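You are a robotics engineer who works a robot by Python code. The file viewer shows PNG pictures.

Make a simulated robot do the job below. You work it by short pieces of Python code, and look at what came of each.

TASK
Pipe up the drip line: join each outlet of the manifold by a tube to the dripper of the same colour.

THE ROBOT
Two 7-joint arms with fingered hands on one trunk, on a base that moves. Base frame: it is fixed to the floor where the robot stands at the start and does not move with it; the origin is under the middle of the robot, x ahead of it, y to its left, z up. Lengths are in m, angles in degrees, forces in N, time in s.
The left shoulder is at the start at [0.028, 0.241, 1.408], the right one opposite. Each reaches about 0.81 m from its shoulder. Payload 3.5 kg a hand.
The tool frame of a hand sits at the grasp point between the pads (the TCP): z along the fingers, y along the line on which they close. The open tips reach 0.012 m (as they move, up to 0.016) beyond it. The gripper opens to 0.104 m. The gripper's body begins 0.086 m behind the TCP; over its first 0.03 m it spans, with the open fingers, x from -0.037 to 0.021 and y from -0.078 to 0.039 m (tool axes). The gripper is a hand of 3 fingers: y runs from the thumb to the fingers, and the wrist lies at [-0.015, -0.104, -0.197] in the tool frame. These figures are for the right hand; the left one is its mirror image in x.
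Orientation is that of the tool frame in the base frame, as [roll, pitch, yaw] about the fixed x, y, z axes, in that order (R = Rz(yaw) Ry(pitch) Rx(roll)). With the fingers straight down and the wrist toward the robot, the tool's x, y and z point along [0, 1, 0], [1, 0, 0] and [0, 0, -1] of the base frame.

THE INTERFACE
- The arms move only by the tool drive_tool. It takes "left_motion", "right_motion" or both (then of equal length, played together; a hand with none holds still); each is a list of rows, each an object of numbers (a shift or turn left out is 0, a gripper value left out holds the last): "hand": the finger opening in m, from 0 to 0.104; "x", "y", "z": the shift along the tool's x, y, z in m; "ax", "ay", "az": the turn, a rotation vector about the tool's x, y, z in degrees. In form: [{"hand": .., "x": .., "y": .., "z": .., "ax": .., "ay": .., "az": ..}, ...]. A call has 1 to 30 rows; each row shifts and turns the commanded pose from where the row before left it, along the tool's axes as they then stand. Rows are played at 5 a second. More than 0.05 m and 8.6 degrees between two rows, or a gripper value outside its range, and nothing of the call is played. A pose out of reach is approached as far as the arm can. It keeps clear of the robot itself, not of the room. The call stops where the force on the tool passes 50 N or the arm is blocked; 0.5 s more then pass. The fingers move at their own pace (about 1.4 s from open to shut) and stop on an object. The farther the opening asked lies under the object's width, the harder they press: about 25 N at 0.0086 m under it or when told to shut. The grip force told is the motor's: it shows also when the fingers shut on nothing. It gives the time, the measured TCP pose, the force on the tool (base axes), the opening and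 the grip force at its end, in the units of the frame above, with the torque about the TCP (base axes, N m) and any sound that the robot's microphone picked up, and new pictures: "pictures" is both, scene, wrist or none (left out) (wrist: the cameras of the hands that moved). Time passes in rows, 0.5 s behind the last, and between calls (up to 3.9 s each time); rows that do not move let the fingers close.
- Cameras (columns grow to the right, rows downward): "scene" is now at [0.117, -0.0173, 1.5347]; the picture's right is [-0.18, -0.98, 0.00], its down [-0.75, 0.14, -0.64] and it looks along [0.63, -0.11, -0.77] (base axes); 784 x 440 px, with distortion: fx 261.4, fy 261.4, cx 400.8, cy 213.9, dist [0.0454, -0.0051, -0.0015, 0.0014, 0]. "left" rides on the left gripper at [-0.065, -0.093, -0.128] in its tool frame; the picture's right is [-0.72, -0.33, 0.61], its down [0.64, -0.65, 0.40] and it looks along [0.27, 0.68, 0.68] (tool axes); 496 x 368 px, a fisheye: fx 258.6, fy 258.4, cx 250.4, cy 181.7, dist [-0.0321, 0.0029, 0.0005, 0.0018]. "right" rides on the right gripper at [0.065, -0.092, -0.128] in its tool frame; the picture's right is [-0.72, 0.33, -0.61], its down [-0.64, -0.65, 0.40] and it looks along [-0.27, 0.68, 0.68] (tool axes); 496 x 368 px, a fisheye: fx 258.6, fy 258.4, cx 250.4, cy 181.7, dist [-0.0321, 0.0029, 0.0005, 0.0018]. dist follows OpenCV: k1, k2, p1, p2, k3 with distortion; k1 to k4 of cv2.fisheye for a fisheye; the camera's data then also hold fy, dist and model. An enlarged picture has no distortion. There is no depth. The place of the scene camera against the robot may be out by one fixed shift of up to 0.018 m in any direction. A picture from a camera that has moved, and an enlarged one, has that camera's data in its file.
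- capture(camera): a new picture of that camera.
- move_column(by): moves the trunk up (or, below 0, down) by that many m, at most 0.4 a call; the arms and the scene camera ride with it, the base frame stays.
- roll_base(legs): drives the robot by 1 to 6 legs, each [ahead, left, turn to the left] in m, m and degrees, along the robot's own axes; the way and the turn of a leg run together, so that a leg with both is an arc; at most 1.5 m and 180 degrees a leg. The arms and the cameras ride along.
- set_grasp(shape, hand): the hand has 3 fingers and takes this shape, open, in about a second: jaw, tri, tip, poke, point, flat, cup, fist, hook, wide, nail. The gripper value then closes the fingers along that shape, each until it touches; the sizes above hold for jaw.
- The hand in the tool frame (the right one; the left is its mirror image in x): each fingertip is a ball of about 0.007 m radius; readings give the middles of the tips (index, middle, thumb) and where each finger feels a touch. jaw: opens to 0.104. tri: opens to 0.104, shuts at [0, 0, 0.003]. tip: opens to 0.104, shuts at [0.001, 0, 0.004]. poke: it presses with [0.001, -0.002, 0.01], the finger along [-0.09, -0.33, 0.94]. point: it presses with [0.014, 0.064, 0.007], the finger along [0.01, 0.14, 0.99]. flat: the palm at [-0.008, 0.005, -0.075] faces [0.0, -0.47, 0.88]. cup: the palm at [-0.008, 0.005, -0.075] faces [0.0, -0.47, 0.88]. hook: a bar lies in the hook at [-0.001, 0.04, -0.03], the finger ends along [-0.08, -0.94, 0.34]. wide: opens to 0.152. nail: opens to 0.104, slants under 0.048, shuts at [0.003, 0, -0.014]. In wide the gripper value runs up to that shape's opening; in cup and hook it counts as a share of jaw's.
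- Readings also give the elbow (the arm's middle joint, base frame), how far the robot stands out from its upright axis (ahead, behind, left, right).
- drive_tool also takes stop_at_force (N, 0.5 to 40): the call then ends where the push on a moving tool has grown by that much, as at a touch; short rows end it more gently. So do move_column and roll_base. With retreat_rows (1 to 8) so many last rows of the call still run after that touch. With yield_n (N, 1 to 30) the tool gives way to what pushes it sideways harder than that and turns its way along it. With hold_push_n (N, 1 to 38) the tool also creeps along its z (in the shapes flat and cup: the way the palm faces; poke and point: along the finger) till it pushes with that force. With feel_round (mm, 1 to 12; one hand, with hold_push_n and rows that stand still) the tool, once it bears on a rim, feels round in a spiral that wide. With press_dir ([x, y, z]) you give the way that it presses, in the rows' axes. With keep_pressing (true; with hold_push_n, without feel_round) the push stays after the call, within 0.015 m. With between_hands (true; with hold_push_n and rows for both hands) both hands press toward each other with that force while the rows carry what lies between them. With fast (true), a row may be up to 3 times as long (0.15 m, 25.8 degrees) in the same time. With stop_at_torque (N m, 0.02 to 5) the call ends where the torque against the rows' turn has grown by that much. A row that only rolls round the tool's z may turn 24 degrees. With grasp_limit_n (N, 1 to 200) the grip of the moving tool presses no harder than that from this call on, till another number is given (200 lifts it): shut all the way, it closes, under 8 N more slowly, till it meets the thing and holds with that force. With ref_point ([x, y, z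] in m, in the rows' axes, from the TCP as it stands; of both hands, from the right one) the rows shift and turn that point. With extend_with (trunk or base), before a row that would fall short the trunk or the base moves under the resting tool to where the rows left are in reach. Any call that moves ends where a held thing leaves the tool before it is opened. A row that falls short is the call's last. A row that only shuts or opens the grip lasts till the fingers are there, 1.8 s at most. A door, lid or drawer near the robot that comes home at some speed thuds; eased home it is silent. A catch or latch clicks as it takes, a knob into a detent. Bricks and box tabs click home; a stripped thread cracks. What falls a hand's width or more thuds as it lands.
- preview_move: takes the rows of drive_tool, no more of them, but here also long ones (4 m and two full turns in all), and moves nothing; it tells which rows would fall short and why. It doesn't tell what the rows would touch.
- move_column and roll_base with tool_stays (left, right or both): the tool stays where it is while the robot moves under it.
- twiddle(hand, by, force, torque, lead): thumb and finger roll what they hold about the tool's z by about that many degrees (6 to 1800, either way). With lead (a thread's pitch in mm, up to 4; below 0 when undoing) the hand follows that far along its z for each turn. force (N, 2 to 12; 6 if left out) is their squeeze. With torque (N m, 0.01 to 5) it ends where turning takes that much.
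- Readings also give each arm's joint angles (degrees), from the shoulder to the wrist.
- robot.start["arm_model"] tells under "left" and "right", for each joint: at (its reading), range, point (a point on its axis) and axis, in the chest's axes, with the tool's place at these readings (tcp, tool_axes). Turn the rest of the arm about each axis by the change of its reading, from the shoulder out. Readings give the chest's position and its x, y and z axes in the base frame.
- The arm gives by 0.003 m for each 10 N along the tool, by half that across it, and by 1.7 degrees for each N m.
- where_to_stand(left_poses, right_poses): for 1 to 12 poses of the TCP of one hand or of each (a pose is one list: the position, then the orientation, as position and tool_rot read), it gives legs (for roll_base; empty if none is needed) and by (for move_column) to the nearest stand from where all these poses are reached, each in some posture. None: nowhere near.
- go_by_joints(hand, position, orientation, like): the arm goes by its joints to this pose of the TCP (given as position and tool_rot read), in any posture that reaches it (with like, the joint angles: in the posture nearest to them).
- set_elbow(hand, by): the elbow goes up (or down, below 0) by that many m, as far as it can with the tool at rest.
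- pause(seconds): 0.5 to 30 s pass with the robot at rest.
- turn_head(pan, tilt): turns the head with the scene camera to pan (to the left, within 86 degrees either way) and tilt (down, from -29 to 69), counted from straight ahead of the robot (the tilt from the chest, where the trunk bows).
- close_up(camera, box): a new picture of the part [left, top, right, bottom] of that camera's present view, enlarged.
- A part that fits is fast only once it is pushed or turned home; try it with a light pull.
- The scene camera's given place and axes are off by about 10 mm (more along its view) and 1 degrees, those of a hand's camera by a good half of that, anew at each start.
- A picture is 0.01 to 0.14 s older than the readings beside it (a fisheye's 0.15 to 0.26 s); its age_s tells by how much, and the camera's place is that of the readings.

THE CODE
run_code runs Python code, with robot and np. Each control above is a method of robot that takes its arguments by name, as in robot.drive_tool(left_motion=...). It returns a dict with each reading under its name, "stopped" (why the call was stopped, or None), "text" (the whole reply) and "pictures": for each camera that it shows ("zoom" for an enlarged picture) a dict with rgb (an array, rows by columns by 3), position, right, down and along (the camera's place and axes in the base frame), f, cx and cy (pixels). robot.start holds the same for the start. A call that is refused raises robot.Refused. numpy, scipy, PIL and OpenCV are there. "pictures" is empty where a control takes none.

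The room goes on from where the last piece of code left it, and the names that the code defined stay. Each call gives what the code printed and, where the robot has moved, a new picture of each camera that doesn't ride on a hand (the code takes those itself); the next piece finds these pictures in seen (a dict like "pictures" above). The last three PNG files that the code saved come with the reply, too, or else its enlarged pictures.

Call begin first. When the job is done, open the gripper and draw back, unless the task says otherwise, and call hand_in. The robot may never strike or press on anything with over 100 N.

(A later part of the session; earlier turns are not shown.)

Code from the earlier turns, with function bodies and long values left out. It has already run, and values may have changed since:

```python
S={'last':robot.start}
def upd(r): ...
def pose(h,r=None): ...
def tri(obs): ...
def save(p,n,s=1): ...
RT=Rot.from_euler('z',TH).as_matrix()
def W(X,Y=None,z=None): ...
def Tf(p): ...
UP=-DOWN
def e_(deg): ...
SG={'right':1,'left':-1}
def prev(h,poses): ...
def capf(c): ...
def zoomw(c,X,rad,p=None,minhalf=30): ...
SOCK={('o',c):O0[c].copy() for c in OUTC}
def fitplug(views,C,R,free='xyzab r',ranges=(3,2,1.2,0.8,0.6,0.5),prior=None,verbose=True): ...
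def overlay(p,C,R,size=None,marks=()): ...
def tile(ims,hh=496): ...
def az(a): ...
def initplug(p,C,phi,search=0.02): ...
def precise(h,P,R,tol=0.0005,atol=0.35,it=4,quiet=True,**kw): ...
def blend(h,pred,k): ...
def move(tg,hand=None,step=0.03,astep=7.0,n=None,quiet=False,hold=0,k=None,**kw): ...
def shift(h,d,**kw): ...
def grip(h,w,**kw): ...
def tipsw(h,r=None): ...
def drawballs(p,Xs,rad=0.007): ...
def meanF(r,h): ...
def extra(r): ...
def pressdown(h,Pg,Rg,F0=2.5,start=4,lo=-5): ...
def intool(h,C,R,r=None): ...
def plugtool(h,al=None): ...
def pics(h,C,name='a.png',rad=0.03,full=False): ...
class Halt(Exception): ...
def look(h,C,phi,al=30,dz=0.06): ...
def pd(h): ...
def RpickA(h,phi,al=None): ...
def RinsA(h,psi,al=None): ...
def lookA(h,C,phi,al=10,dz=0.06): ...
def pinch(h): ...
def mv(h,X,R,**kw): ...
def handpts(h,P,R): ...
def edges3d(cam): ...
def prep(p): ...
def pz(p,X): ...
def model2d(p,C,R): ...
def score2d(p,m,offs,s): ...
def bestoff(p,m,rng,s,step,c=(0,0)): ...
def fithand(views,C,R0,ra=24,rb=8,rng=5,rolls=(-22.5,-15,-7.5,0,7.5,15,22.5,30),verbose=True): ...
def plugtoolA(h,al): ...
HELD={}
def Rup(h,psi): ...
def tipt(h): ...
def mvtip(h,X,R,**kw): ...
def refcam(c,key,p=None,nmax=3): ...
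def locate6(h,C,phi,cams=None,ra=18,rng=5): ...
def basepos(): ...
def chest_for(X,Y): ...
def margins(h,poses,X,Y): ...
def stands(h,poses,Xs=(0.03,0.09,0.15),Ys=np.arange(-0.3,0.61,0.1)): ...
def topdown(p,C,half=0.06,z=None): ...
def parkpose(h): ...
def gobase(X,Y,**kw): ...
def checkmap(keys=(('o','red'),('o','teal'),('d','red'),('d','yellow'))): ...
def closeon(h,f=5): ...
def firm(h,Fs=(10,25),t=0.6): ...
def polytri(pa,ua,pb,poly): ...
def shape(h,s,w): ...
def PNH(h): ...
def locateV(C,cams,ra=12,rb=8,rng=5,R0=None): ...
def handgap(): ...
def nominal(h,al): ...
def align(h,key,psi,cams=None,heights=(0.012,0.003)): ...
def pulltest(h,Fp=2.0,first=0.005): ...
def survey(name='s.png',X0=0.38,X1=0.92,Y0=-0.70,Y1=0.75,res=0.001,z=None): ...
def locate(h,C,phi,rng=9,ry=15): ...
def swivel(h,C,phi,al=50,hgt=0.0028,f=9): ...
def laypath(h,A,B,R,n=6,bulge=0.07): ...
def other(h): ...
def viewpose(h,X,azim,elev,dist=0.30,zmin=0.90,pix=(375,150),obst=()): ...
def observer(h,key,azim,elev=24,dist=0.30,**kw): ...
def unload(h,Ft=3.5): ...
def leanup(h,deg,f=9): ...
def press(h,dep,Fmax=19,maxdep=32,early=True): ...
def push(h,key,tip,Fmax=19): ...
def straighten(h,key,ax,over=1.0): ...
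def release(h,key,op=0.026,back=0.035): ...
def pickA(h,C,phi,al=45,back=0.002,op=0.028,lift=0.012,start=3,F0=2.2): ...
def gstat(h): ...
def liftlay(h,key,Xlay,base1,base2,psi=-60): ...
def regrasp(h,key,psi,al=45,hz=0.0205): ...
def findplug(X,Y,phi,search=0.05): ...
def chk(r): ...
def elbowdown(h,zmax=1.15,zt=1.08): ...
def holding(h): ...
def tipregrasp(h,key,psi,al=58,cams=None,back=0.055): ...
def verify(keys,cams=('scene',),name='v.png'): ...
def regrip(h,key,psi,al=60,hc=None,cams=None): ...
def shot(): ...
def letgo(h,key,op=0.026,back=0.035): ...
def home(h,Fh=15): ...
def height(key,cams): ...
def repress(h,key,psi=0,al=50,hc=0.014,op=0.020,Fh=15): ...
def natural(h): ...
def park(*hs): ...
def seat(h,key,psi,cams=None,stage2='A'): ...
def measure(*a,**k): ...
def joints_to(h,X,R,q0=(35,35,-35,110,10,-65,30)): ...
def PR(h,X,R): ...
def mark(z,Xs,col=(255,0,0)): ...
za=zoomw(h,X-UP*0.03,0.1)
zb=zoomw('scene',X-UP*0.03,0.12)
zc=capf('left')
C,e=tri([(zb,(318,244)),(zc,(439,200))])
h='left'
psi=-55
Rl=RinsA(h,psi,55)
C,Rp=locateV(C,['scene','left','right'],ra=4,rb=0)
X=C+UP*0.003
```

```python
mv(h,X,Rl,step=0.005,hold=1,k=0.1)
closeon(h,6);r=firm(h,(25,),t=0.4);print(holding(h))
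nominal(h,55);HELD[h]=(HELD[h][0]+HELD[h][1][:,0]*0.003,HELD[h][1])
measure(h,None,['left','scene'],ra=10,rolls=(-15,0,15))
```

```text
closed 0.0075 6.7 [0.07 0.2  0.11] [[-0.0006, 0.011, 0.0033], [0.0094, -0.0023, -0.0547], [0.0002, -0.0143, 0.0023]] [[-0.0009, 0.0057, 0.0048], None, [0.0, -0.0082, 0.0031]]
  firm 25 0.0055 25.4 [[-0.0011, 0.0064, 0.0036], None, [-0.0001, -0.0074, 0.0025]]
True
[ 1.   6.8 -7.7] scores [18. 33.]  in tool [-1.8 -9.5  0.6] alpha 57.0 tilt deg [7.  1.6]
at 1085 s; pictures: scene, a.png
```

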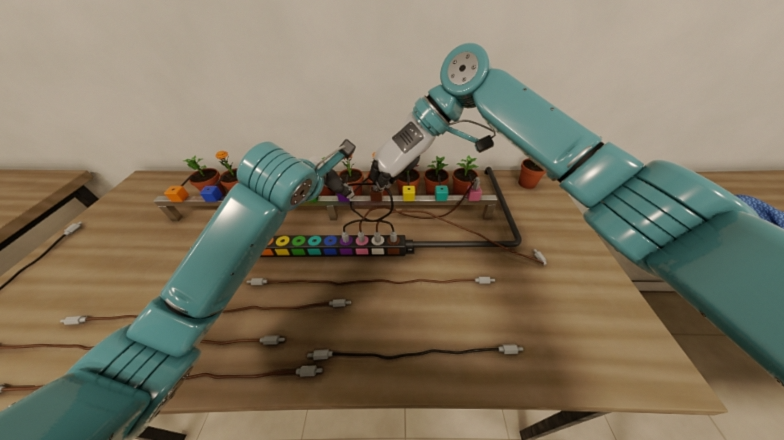

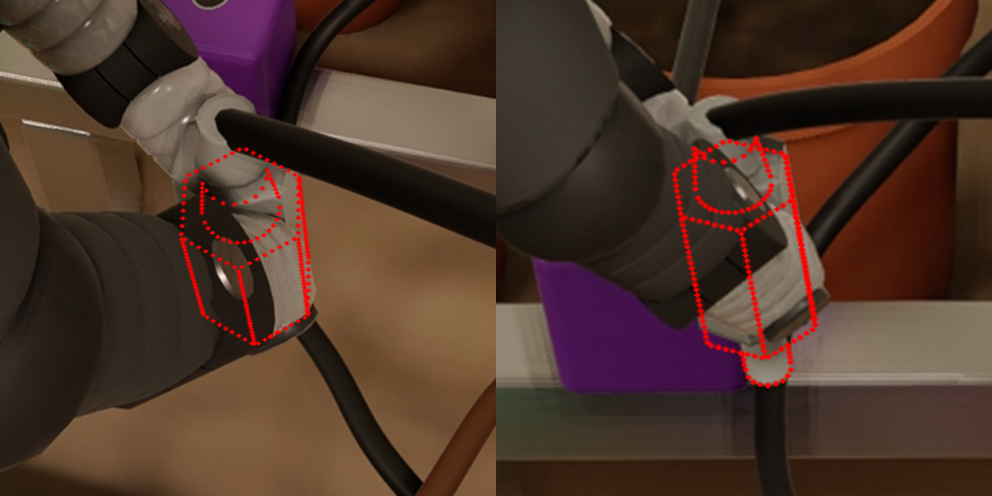

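```python
nominal(h,55);HELD[h]=(HELD[h][0]+HELD[h][1][:,0]*0.003,HELD[h][1])
key=('d','purple')
upd(robot.drive_tool(right_motion=[{'hand':0.03}],grasp_limit_n=8))
chk(shift('right',-S['cmd']['right'][1][:,2]*0.05+UP*0.02,step=0.015,quiet=True,stop_at_force=3))
mv('right',W(0.66,-0.25,1.13),RpickA('right',-60,0))
gstat('right')
observer('right',key,-100,elev=30,dist=0.30)
measure(h,None,['right','left','scene'],ra=8,rolls=(-15,0,15))
```

```text
right grip 0.0284 0.0 None [91.0, 29.3, -59.0, 105.1, 66.8, -90.1, 38.2]
view [ 0.775 -0.115  1.085] margin 39
t=1099.0 stopped=None
 right p=[0.7885, -0.4202, 1.1067] rot=[-97.0, 54.7, -44.0] F=[-0.7, 0.5, 0.4] T=[0.0, -0.02, 0.02] w=0.0085 g=0.1 err [-1.5 -1.5 21.8] ['left_touch: [[-0.0004, 0.0054, 0.0043], -, [-0.0008, -0.0079, 0.0027]]', 'right hand out of reach, approached as far as the arm can: row 2 (row 2: joint 7 at its end (1 is at the shoulder); short by 0.023 m and 0.0 degrees)']
Traceback (most recent call last):
  File "code107", line 8, in <module>
    observer('right',key,-100,elev=30,dist=0.30)
    ~~~~~~~~^^^^^^^^^^^^^^^^^^^^^^^^^^^^^^^^^^^^
  File "code64", line 21, in observer
    chk(move({h:(P+[0,0,0.05],R)},hand={h:0.01},quiet=True));r=chk(move({h:(P,R)},hold=3,quiet=True,stop_at_force=5));print('observer joints',r[h+'_joint angles'])
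                                                               ~~~^^^^^^^^^^^^^^^^^^^^^^^^^^^^^^^^^^^^^^^^^^^^^^^^^^^
  File "code77", line 4, in chk
    if 'out of reach' in r['text'] or 'cut short' in r['text']: raise Halt('fell short: '+str(extra(r)))
                                                                ^^^^^^^^^^^^^^^^^^^^^^^^^^^^^^^^^^^^^^^^
Halt: fell short: ['left_touch: [[-0.0004, 0.0054, 0.0043], -, [-0.0008, -0.0079, 0.0027]]', 'right hand out of reach, approached as far as the arm can: row 2 (row 2: joint 7 at its end (1 is at the shoulder); short by 0.023 m and 0.0 degrees)']
at 1099 s; pictures: scene
```

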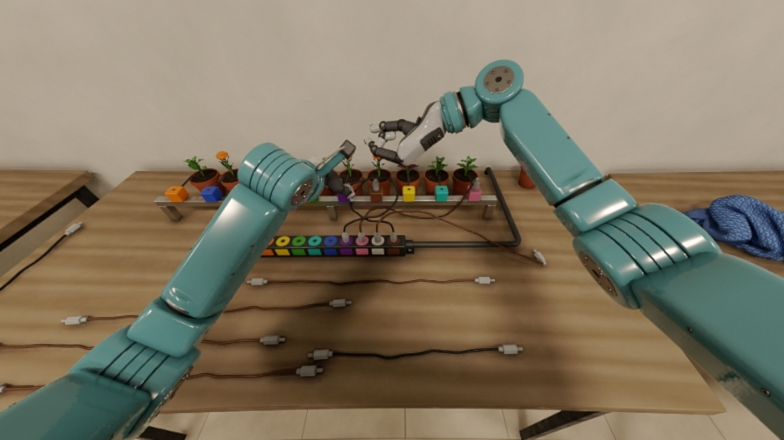

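```python
S['cmd']['right']=pose('right');gstat('right');gstat('left')
measure(h,None,['right','left','scene'],ra=8,rolls=(-15,0,15))
save(capf('right'),'b.png')
```

```text
right grip 0.0085 0.1 None [71.9, 4.9, -34.3, 58.8, 91.9, -76.3, -172.9]
left grip 0.0056 24.8 [[-0.0004, 0.0054, 0.0043], None, [-0.0008, -0.0079, 0.0027]] [45.5, 18.4, -31.8, 107.0, 10.6, -87.1, 82.8]
[-2.1 -2.4  0.6] scores [56. 25. 39.]  in tool [-1.3 -0.7  6.9] alpha 55.5 tilt deg [-1.9 -2.3]
at 1099 s; pictures: a.png, b.png
```

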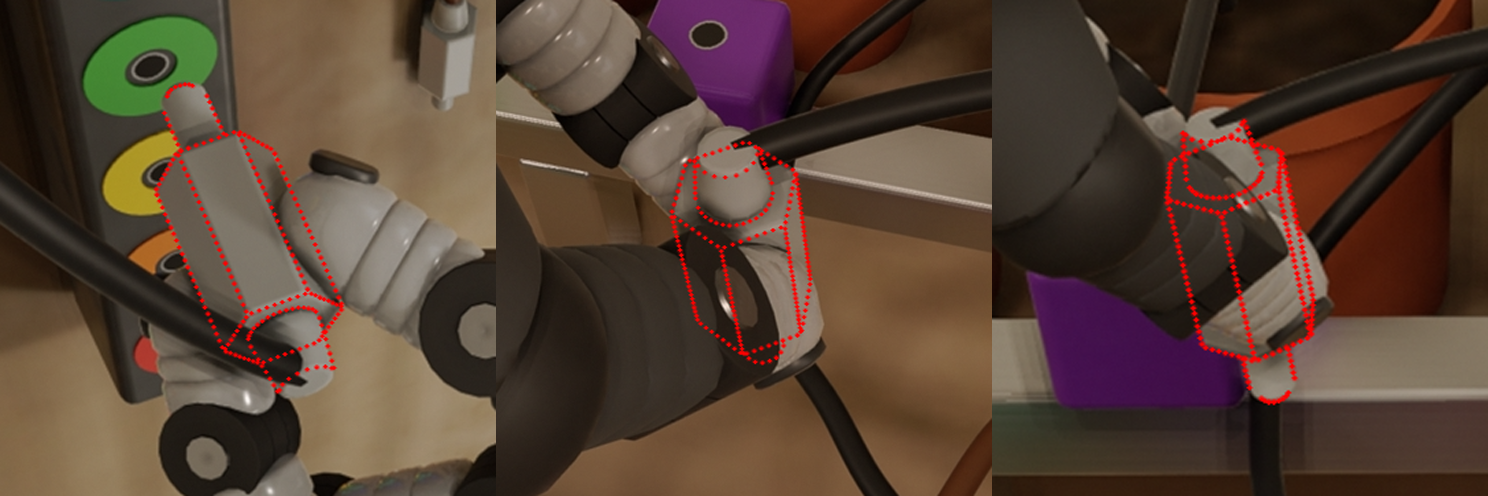

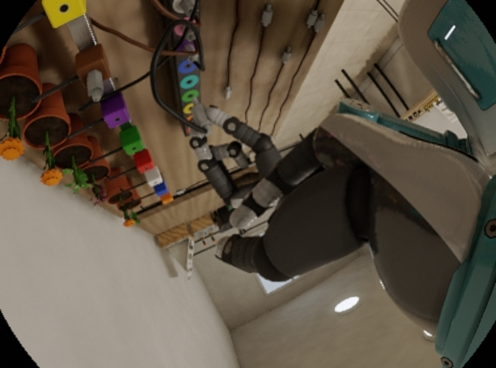

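```python
psi=-48
mvtip(h,SOCK[key]+RT@np.array([-0.03,-0.01,0.05]),Rup(h,psi),step=0.015,stop_at_force=3)
seat(h,key,psi,cams=['right','left','scene'])
verify([key,('d','brown'),('o','purple')],cams=('right',))
```

```text
[-0.2 -0.2 -0.3] scores [64. 19. 35.]  in tool [ 0.3 -1.7  6.6] alpha 55.5 tilt deg [-0.  -0.1] tip-socket mm [-0.1  1.4 29.1]
[-0.4 -0.1  0.3] scores [55. 18. 37.]  in tool [-0.2 -0.8  6.3] alpha 55.7 tilt deg [-0.2 -0.5] tip-socket mm [ 2.  -0.6 11.5]
[ 0.2  0.2 -0.3] scores [52. 18. 37.]  in tool [-2.7 -3.2  5.1] alpha 55.7 tilt deg [-0.  -0.2] tip-socket mm [-2.8 -0.7  4.7]
-3:-0.3(-0,-0) -1:1.3(0,0) 1:2.9(0,0) 3:5.9(-0,1) 5:7.6(-0,1) grip 25.2
Traceback (most recent call last):
  File "code109", line 4, in <module>
    seat(h,key,psi,cams=['right','left','scene'])
    ~~~~^^^^^^^^^^^^^^^^^^^^^^^^^^^^^^^^^^^^^^^^^
  File "code90", line 10, in seat
    if SHAPE[h]=='tip': raise Halt('no snap')
                        ^^^^^^^^^^^^^^^^^^^^^
Halt: no snap
at 1111 s; pictures: scene, a.png
```

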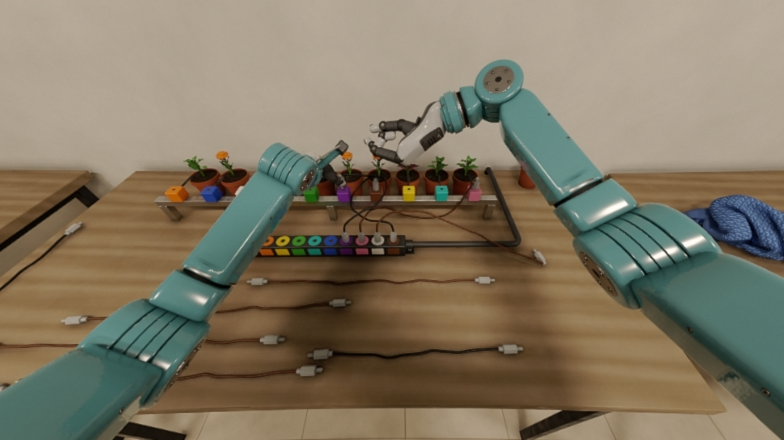

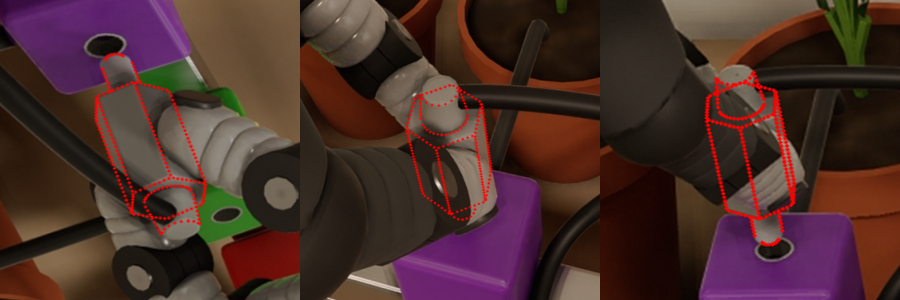

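```python
chk(shift(h,[0,0,0.008],step=0.003,hold=2,quiet=True,k=0))
cams=['right','scene']
tip,ax=measure(h,key,cams,ra=8,rb=0,rng=5,rolls=(-8,0,8))
```

```text
[-0.1  0.3  0.7] scores [52. 35.]  in tool [-1.8 -3.1  7.4] alpha 55.9 tilt deg [ 0.2 -0.3] tip-socket mm [1.7 0.9 1.5]
at 1112 s; pictures: scene, a.png
```

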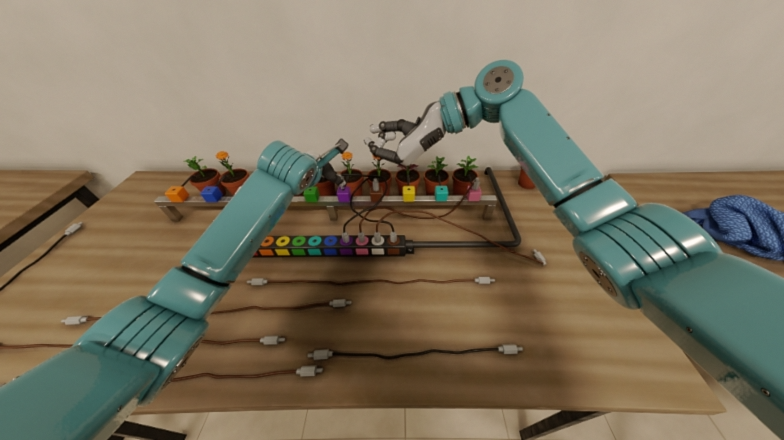

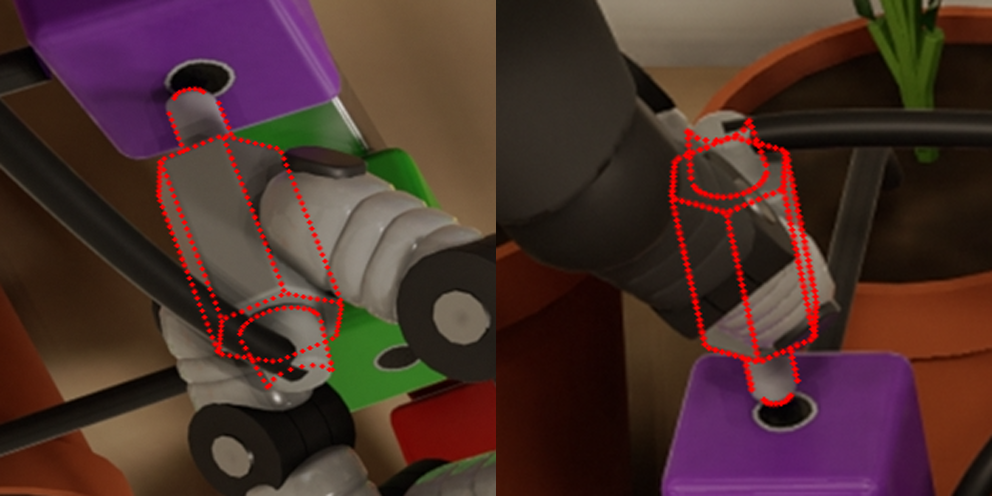

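```python
d=SOCK[key]-tip;chk(shift(h,[d[0],d[1],0],hold=2,quiet=True,k=0))
tip,ax=measure(h,key,cams,ra=0,rb=0,rng=3,rolls=(0,))
d=SOCK[key]-tip;chk(shift(h,[d[0]*.7,d[1]*.7,0],hold=1,quiet=True,k=0))
sn=press(h,d[2]*1000,Fmax=17)
if sn:
    home(h,14);letgo(h,key);verify([key,('d','brown'),('o','purple')],cams=('right',))
```

```text
[ 0.1  0.1 -0.1] scores [55. 37.]  in tool [-1.2 -2.9  5.8] alpha 55.9 tilt deg [ 0.5 -0.1] tip-socket mm [-1.4 -0.5  2.7]
-1:-0.2(0,0) 1:2.2(-0,0) 3:2.3(-2,-1) 5:3.6(-1,-0) 7:4.2(-2,-1) 9:5.3(-1,-1) 11:7.0(-2,-0) 13:8.2(-2,-0) 14:9.7(-1,0) 16:9.1(-1,0) SNAP grip 24.8
home at 15.18
unloaded [ 0.7308 -0.7925  2.31  ] [[-0.0015, 0.0062, 0.0045], None, [-0.0013, -0.0079, 0.0038]]
('d', 'purple') centre height 14; ('d', 'brown') centre height 13; ('o', 'purple') centre height 14;
at 1135 s; pictures: scene, a.png, v.png
```

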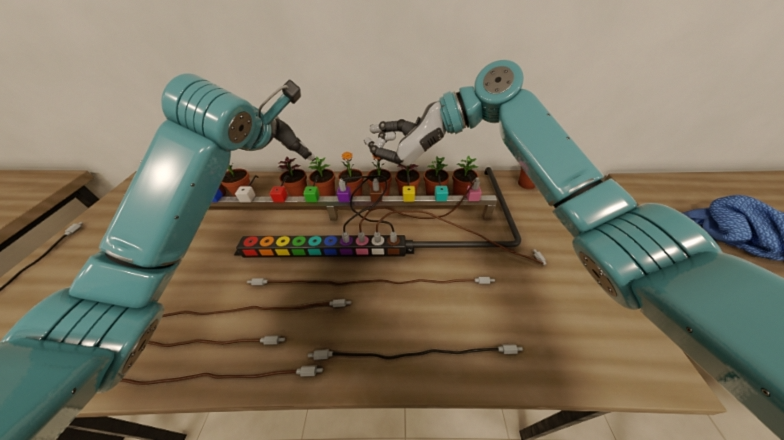

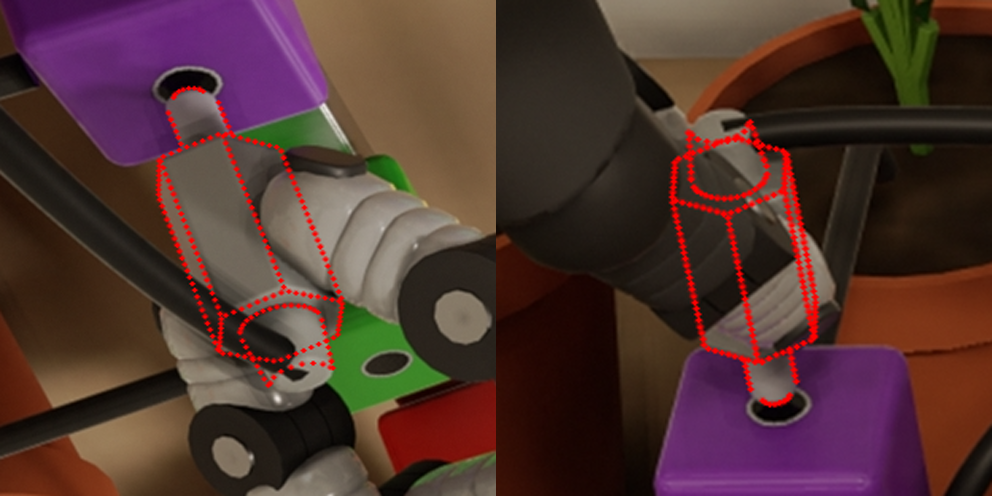

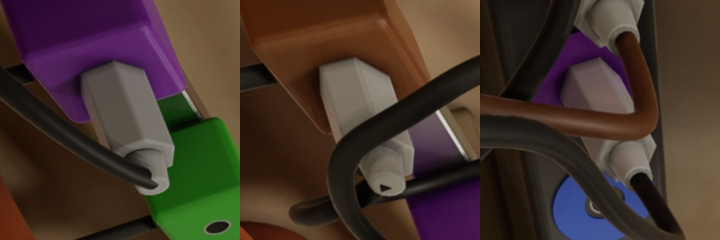

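```python
for k in [('d','purple'),('d','brown'),('o','purple'),('o','pink')]: height(k,['scene','left'])
mv('right',W(0.62,-0.35,1.16),S['cmd']['right'][1])
joints_to('right',parkpose('right')[0]+UP*0.03,parkpose('right')[1],q0=[0,65,30,125,70,-78,55])
park('left')
verify([('d','purple'),('d','brown'),('d','pink'),('o','purple')],cams=('scene',))
survey()
```

```text
('d', 'purple') centre height [('scene', 11.6, True), ('left', 13.2, False)]
('d', 'brown') centre height [('scene', 11.9, True), ('left', 12.1, True)]
('o', 'purple') centre height [('scene', 11.9, True)]
('o', 'pink') centre height [('scene', 12.8, True)]
t=1137.2 stopped=None
 right p=[0.6106, -0.6371, 1.1646] rot=[-97.2, 54.5, -44.5] F=[0.8, 0.0, -0.2] T=[-0.01, -0.06, 0.03] w=0.0085 g=0.0 err [0.4 2.4 4.6] []
by joints [-2.4, 74.4, 34.6, 125.8, 76.8, -77.6, 56.2] elbow z 1.141
('d', 'purple') centre height 12; ('d', 'brown') centre height 12; ('d', 'pink') centre height 14; ('o', 'purple') centre height 12;
at 1144 s; pictures: scene, v.png, s.png
```

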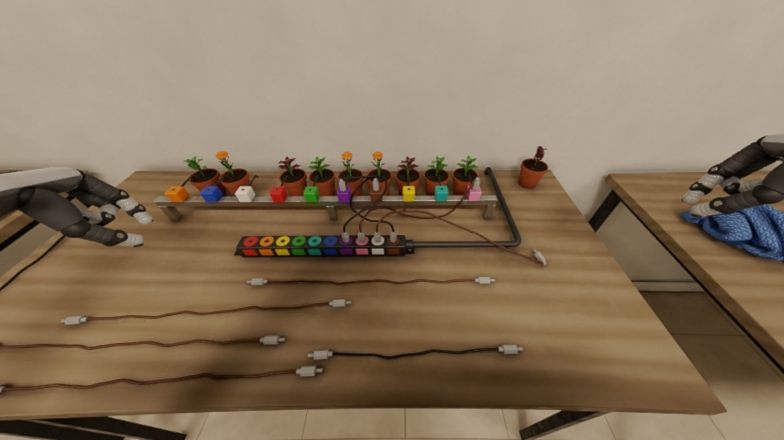

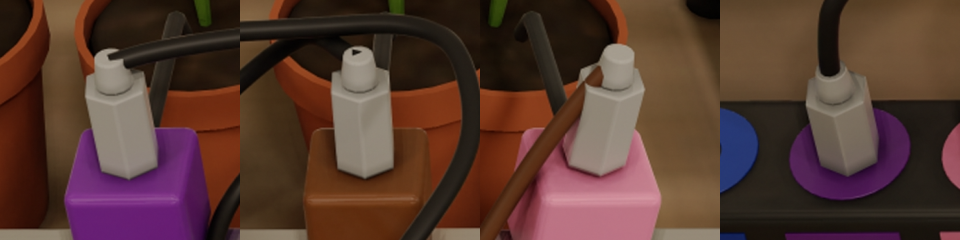

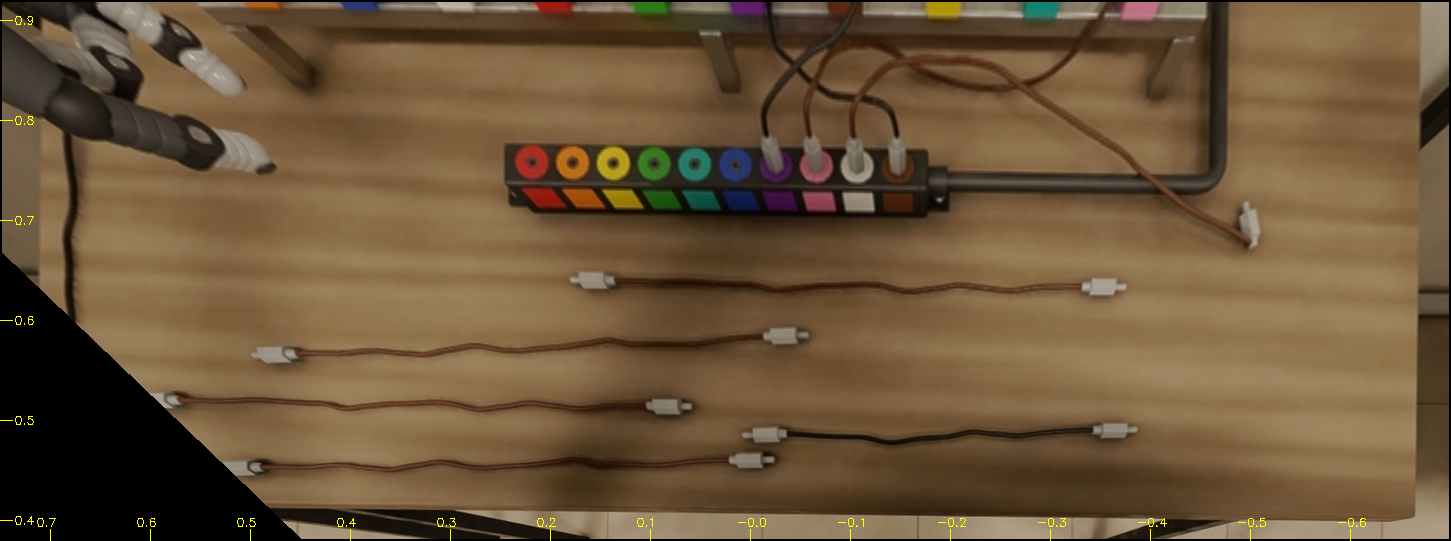

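```python
gobase(0.11,-0.17);h='left';shape(h,'nail',0.028)
C,phi=findplug(0.638,0.157,90)
joints_to(h,C+UP*0.16+e_(phi)*0.02,RpickA(h,phi,10))
C,phi=lookA(h,C,phi);save(S['ov'],'a.png')
pickA(h,C,phi,45);gstat(h);pics(h,pinch(h),'b.png')
```

```text
base (array([ 0.106 , -0.1705]), 0.2999999999999998) None []
plug [0.639  0.1545] az 89.4 quality 0.56
by joints [59.7, 61.0, -50.9, 111.2, 44.8, -78.3, 38.9] elbow z 1.1222
plug [0.6393 0.1538] az 89.1 quality 0.52
pressed at 0.0 [-0.5   0.18  2.59] [[-0.0065, 0.0173, -0.0071], None, [-0.0066, -0.0155, -0.0077]] [0.8 2.8]
closed 0.0126 5.3 [ 0.64 -0.03  3.62] [[-0.0036, 0.0112, -0.0123], [0.009, -0.004, -0.0473], [-0.0023, -0.0155, -0.0141]] [[-0.0066, 0.0078, -0.0085], None, [-0.004, -0.0092, -0.0133]]
  firm 10 0.01 4.3 [[-0.0026, 0.0073, -0.0123], None, [-0.0032, -0.0083, -0.0114]]
  firm 25 0.0091 11.3 [[-0.0015, 0.0062, -0.0098], None, [-0.0011, -0.0092, -0.0101]]
left grip 0.0091 11.3 [[-0.0015, 0.0062, -0.0098], None, [-0.0011, -0.0092, -0.0101]] [53.3, 39.8, -74.3, 96.4, 0.6, -90.1, 43.0]
at 1162 s; pictures: scene, a.png, b.png
```

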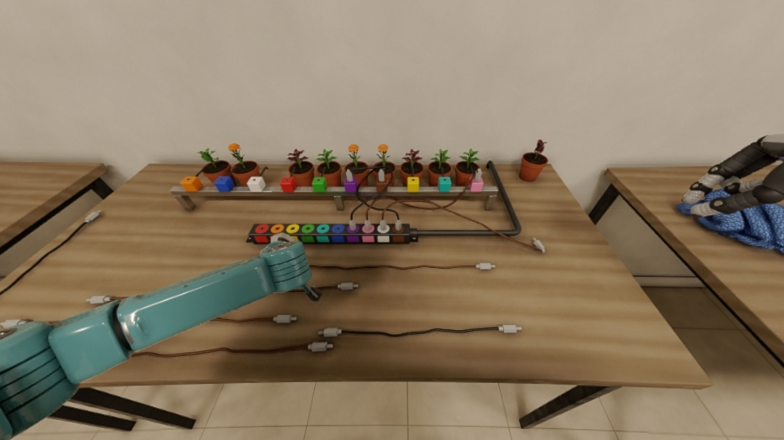

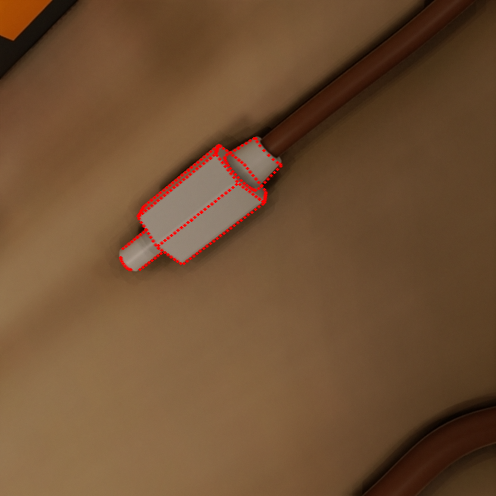

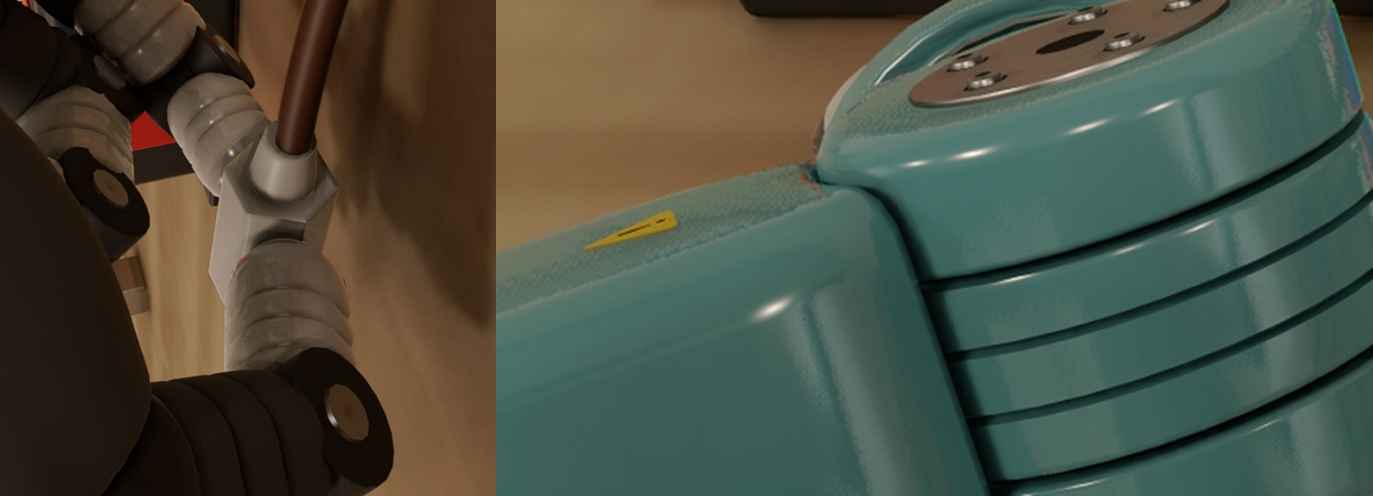

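```python
key=('o','blue');psi=-52
mv(h,W(0.635,0.125,0.885),RpickA(h,90,5),step=0.012,astep=5,stop_at_force=4)
mv(h,W(0.64,0.06,0.925),Rup(h,-85),step=0.012,astep=5,stop_at_force=4)
mv(h,SOCK[key]+RT@np.array([-0.03,0.015,0.08]),Rup(h,psi),step=0.012,astep=5,hold=2,stop_at_force=4);gstat(h)
observer('right',key,-128)
save(zoomw('scene',W(0.68,-0.15,0.87),0.2),'a.png',1.3)
measure(h,key,None,ra=18,rolls=(-15,0,15),name='b.png')
```

```text
left grip 0.0082 11.6 [[-0.0012, 0.0064, -0.0109], None, [-0.0013, -0.0083, -0.0081]] [23.6, 28.6, -24.0, 107.6, 9.9, -48.9, 94.6]
view [ 0.701 -0.134  0.995] margin 46
observer joints [57.8, 23.5, -61.1, 98.9, 27.5, -32.4, -10.0]
[ 9.6  0.6 18.5] scores [42. 64. 36.]  in tool [ -3.5  -2.2 -10.5] alpha 24.4 tilt deg [-1.6  9.4] tip-socket mm [-27.4  15.1  54.2]
at 1180 s; pictures: scene, a.png, b.png
```

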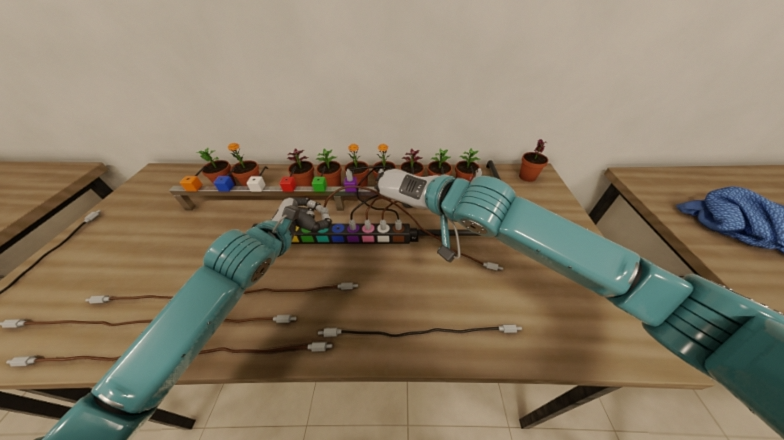

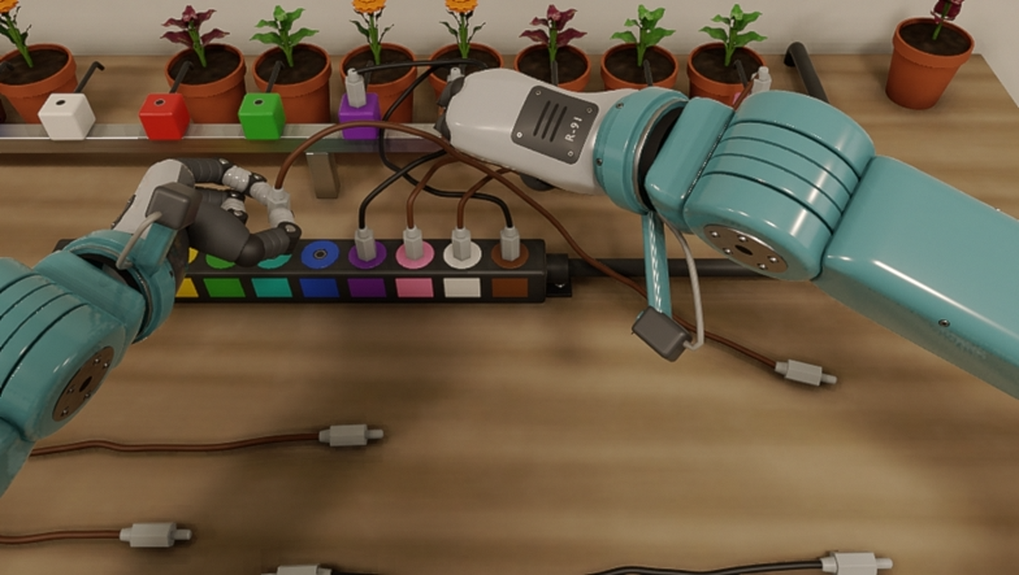

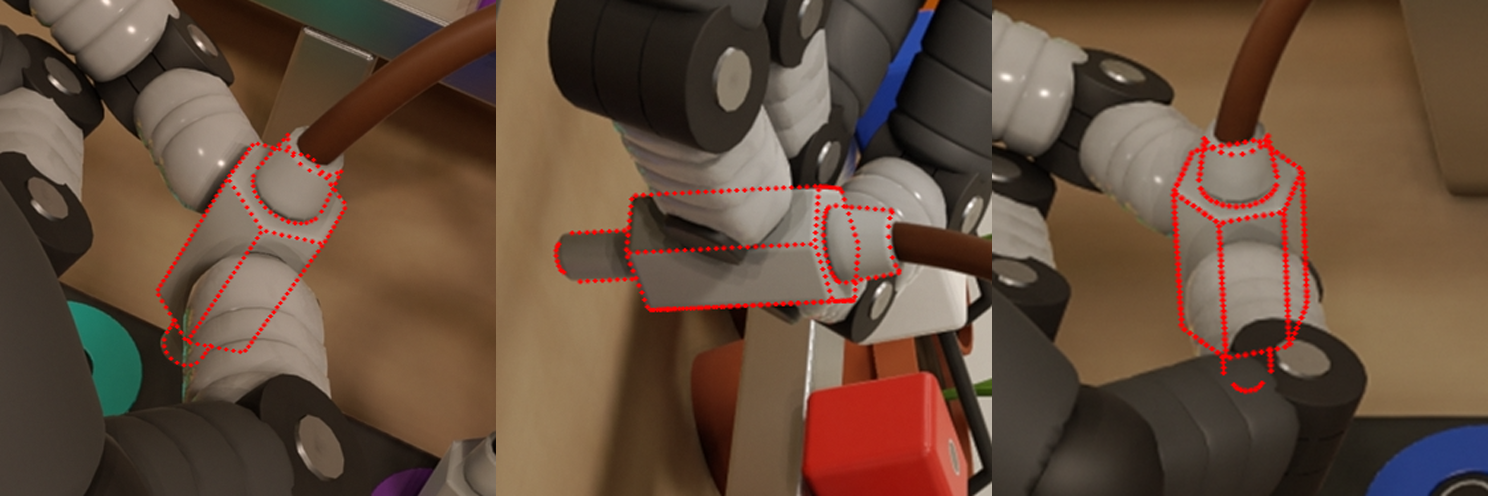

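```python
seat('left',key,psi)
verify([('o','brown'),('o','white'),('o','pink'),('o','purple'),key],cams=('right',))
```

```text
[-2.2 -2.7  1.6] scores [40. 59. 41.]  in tool [ -4.   -2.6 -10.1] alpha 24.2 tilt deg [-2.9 -1.7] tip-socket mm [-3.5 -1.9 30.6]
[ 0.2 -0.  -5.9] scores [47. 41. 41.]  in tool [ -3.7  -2.7 -11.1] alpha 24.0 tilt deg [0.1 0.2] tip-socket mm [-1.   0.4 11.9]
[ 0.2  0.4 -0.7] scores [52. 49. 39.]  in tool [-2.2 -3.1 -9.7] alpha 24.2 tilt deg [0.5 0.4] tip-socket mm [1.6 0.9 2. ]
-0:-1.1(-0,0) 2:0.2(-1,0) 4:1.1(-0,-1) 6:1.9(-1,-0) 8:2.5(2,-0) 10:4.8(3,1) 12:6.9(2,1) grip 25.2
unloaded [2.9223 0.4272 2.73  ] [[-0.0001, 0.0049, -0.0091], None, [-0.0018, -0.0093, -0.0094]]
[-1.8 -3.9 -5. ] scores [53. 41. 35.]  in tool [ -5.5  -4.5 -10.2] alpha 23.1 tilt deg [-3.2 -1.6] tip-socket mm [-2.6 -1.8 -3.9]
standing plug rel [-1.4 -1.9 19.5] tilt [-1.3  2.9]
closed 0.0075 5.5 [-0.27 -0.08  0.05] [[-0.0019, 0.0103, 0.0041], [0.009, -0.0045, -0.0515], [0.0004, -0.0145, 0.0029]] [[-0.0008, 0.005, 0.0045], None, [0.0006, -0.0088, 0.0033]]
  firm 25 0.0056 25.2 [[-0.0011, 0.0053, 0.0042], None, [0.0005, -0.0077, 0.0032]]
8:1.5(-0,0) 10:4.6(-1,0) 12:6.6(-1,0) 13:8.0(-1,0) 14:9.7(-1,1) 16:12.1(-2,1) 18:12.4(-1,1) 19:14.3(-2,1) 20:11.2(-1,-0) SNAP grip 24.9
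home at 14.6
unloaded [-0.5503  0.4886  3.45  ] [[-0.0004, 0.0051, 0.0039], None, [0.0, -0.008, 0.003]]
('o', 'brown') centre height 13; ('o', 'white') centre height 12; ('o', 'pink') centre height 12; ('o', 'purple') centre height 12; ('o', 'blue') centre height 12;
at 1224 s; pictures: scene, a.png, b.png, v.png
```

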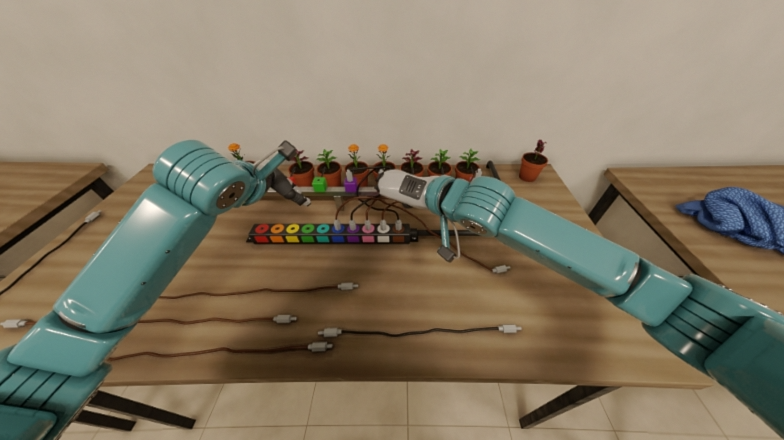

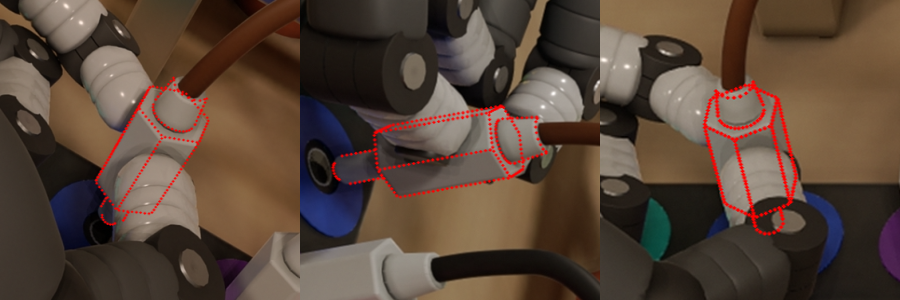

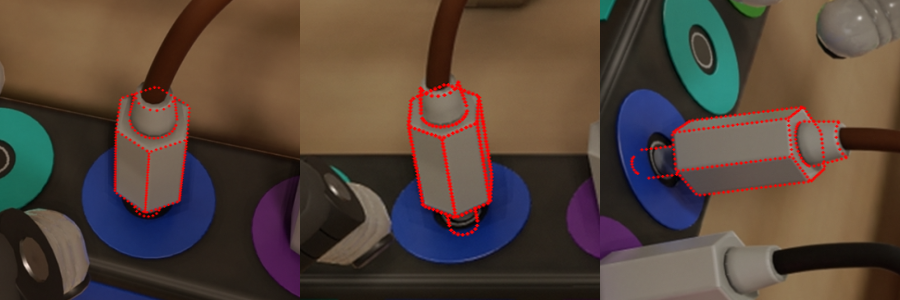

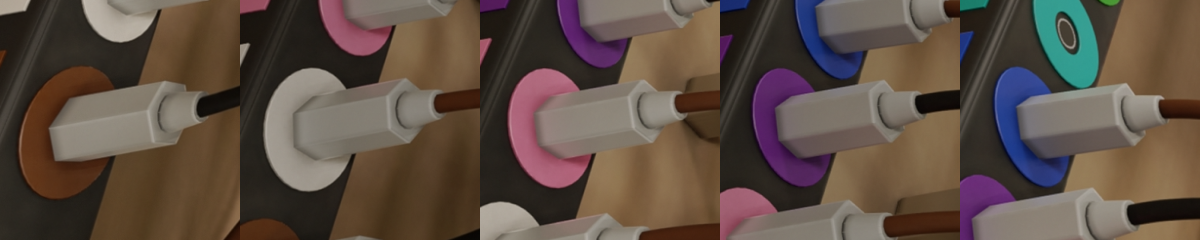

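```python
def unobserve(h):
    chk(shift(h,RT@np.array([-0.04,-0.04*SG[h],0.09]),quiet=True,stop_at_force=4));park(h)
unobserve('right');park('left')
save(zoomw('scene',W(0.72,-0.17,0.87),0.18),'a.png',1.4)
gobase(0.07,0.14);h='left';shape(h,'nail',0.028)
C,phi=findplug(0.565,0.473,90)
joints_to(h,C+UP*0.16+e_(phi)*0.02,RpickA(h,phi,10))
C,phi=lookA(h,C,phi);save(S['ov'],'b.png')
```

```text
reposed right [-7.5, 68.2, 36.8, 128.5, 72.3, -77.4, 54.6] None
base (array([0.0742, 0.1342]), 0.09999999999999964) None []
plug [0.5653 0.4716] az 92.4 quality 0.55
by joints [53.6, 67.2, -46.9, 119.2, 44.3, -79.8, 44.3] elbow z 1.1317
plug [0.5645 0.4724] az 92.0 quality 0.46
at 1246 s; pictures: scene, a.png, b.png
```

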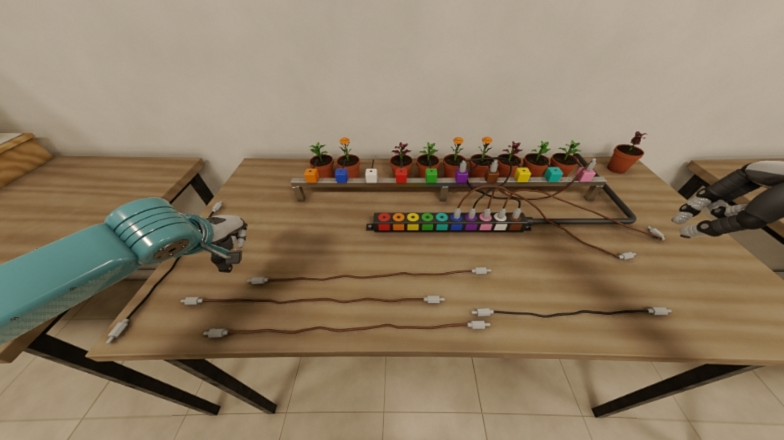

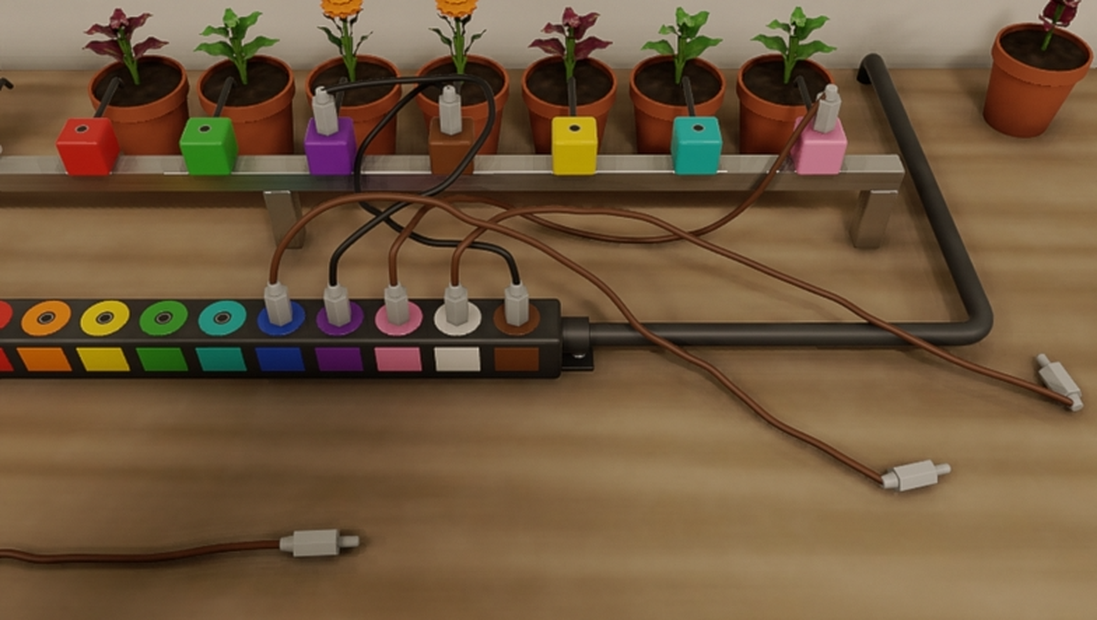

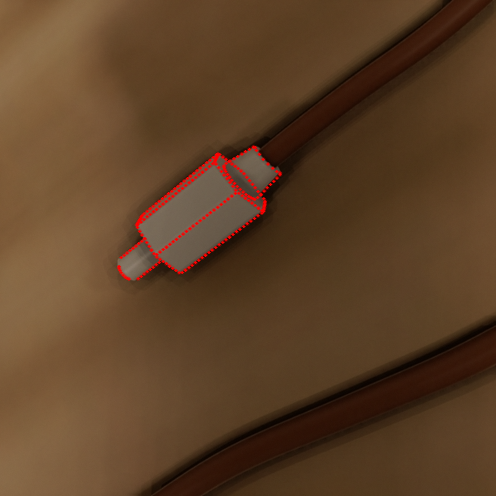

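```python
key=('o','teal')
pickA(h,C,phi,45)
def lifttube(h):
    X=pinch(h);mv(h,X+RT@np.array([0.0,-0.03,0.09]),S['cmd'][h][1],step=0.02)
    Rc=Rup(h,-75);mv(h,np.r_[pinch(h)[:2],1.0]+RT@np.array([0,-0.04,0]),Rc,astep=6);gstat(h)
    b,_=basepos();mv(h,W(0.58,b[1]+0.13,1.15),Rc,step=0.025);mv(h,W(0.57,b[1]+0.02,1.31),Rc,step=0.025,hold=2);gstat(h)
lifttube(h)
gobase(0.08,-0.24)
mv(h,W(0.52,-0.24,1.29),Rup(h,-80),step=0.015,hold=8);gstat(h)
upd(robot.turn_head(pan=0,tilt=35));p1=capf('scene');save(p1,'a.png',1.4);upd(robot.turn_head(pan=0,tilt=45));p2=capf('left');p3=capf('right');save(np.hstack([p2['rgb'],p3['rgb']]),'b.png',1.4)
```

```text
pressed at 0.0 [-0.29  0.27  2.33] [[-0.0061, 0.0167, -0.0073], None, [-0.0072, -0.0166, -0.0084]] [0.9 2.5]
closed 0.0119 5.2 [ 0.33 -0.12  3.45] [[-0.0032, 0.0124, -0.0132], [0.0088, -0.0042, -0.0471], [-0.0012, -0.0147, -0.014]] [[-0.0049, 0.0078, -0.0093], None, [-0.004, -0.0095, -0.0118]]
  firm 10 0.0114 4.3 [[-0.0026, 0.0074, -0.0132], None, [-0.0046, -0.0089, -0.0128]]
  firm 25 0.0094 11.1 [[-0.0027, 0.0066, -0.0119], None, [-0.0037, -0.0089, -0.0122]]
left grip 0.009 11.3 [[-0.0046, 0.0055, -0.0131], None, [-0.0035, -0.0083, -0.0118]] [12.9, 69.1, -17.9, 117.7, 69.0, -25.7, 65.9]
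left grip 0.009 11.4 [[-0.0044, 0.0055, -0.0116], None, [-0.0028, -0.009, -0.0111]] [86.6, 19.9, -36.8, 116.0, 50.5, -94.3, 105.2]
base (array([ 0.0775, -0.2426]), -0.20000000000000018) None ['left_touch: [[-0.0036, 0.0051, -0.0119], -, [-0.0037, -0.0087, -0.012]]']
left grip 0.0088 11.3 [[-0.0038, 0.0064, -0.0121], None, [-0.0035, -0.0094, -0.012]] [83.7, 20.0, -35.7, 126.6, 53.2, -97.8, 109.9]
at 1274 s; pictures: scene, a.png, b.png
```

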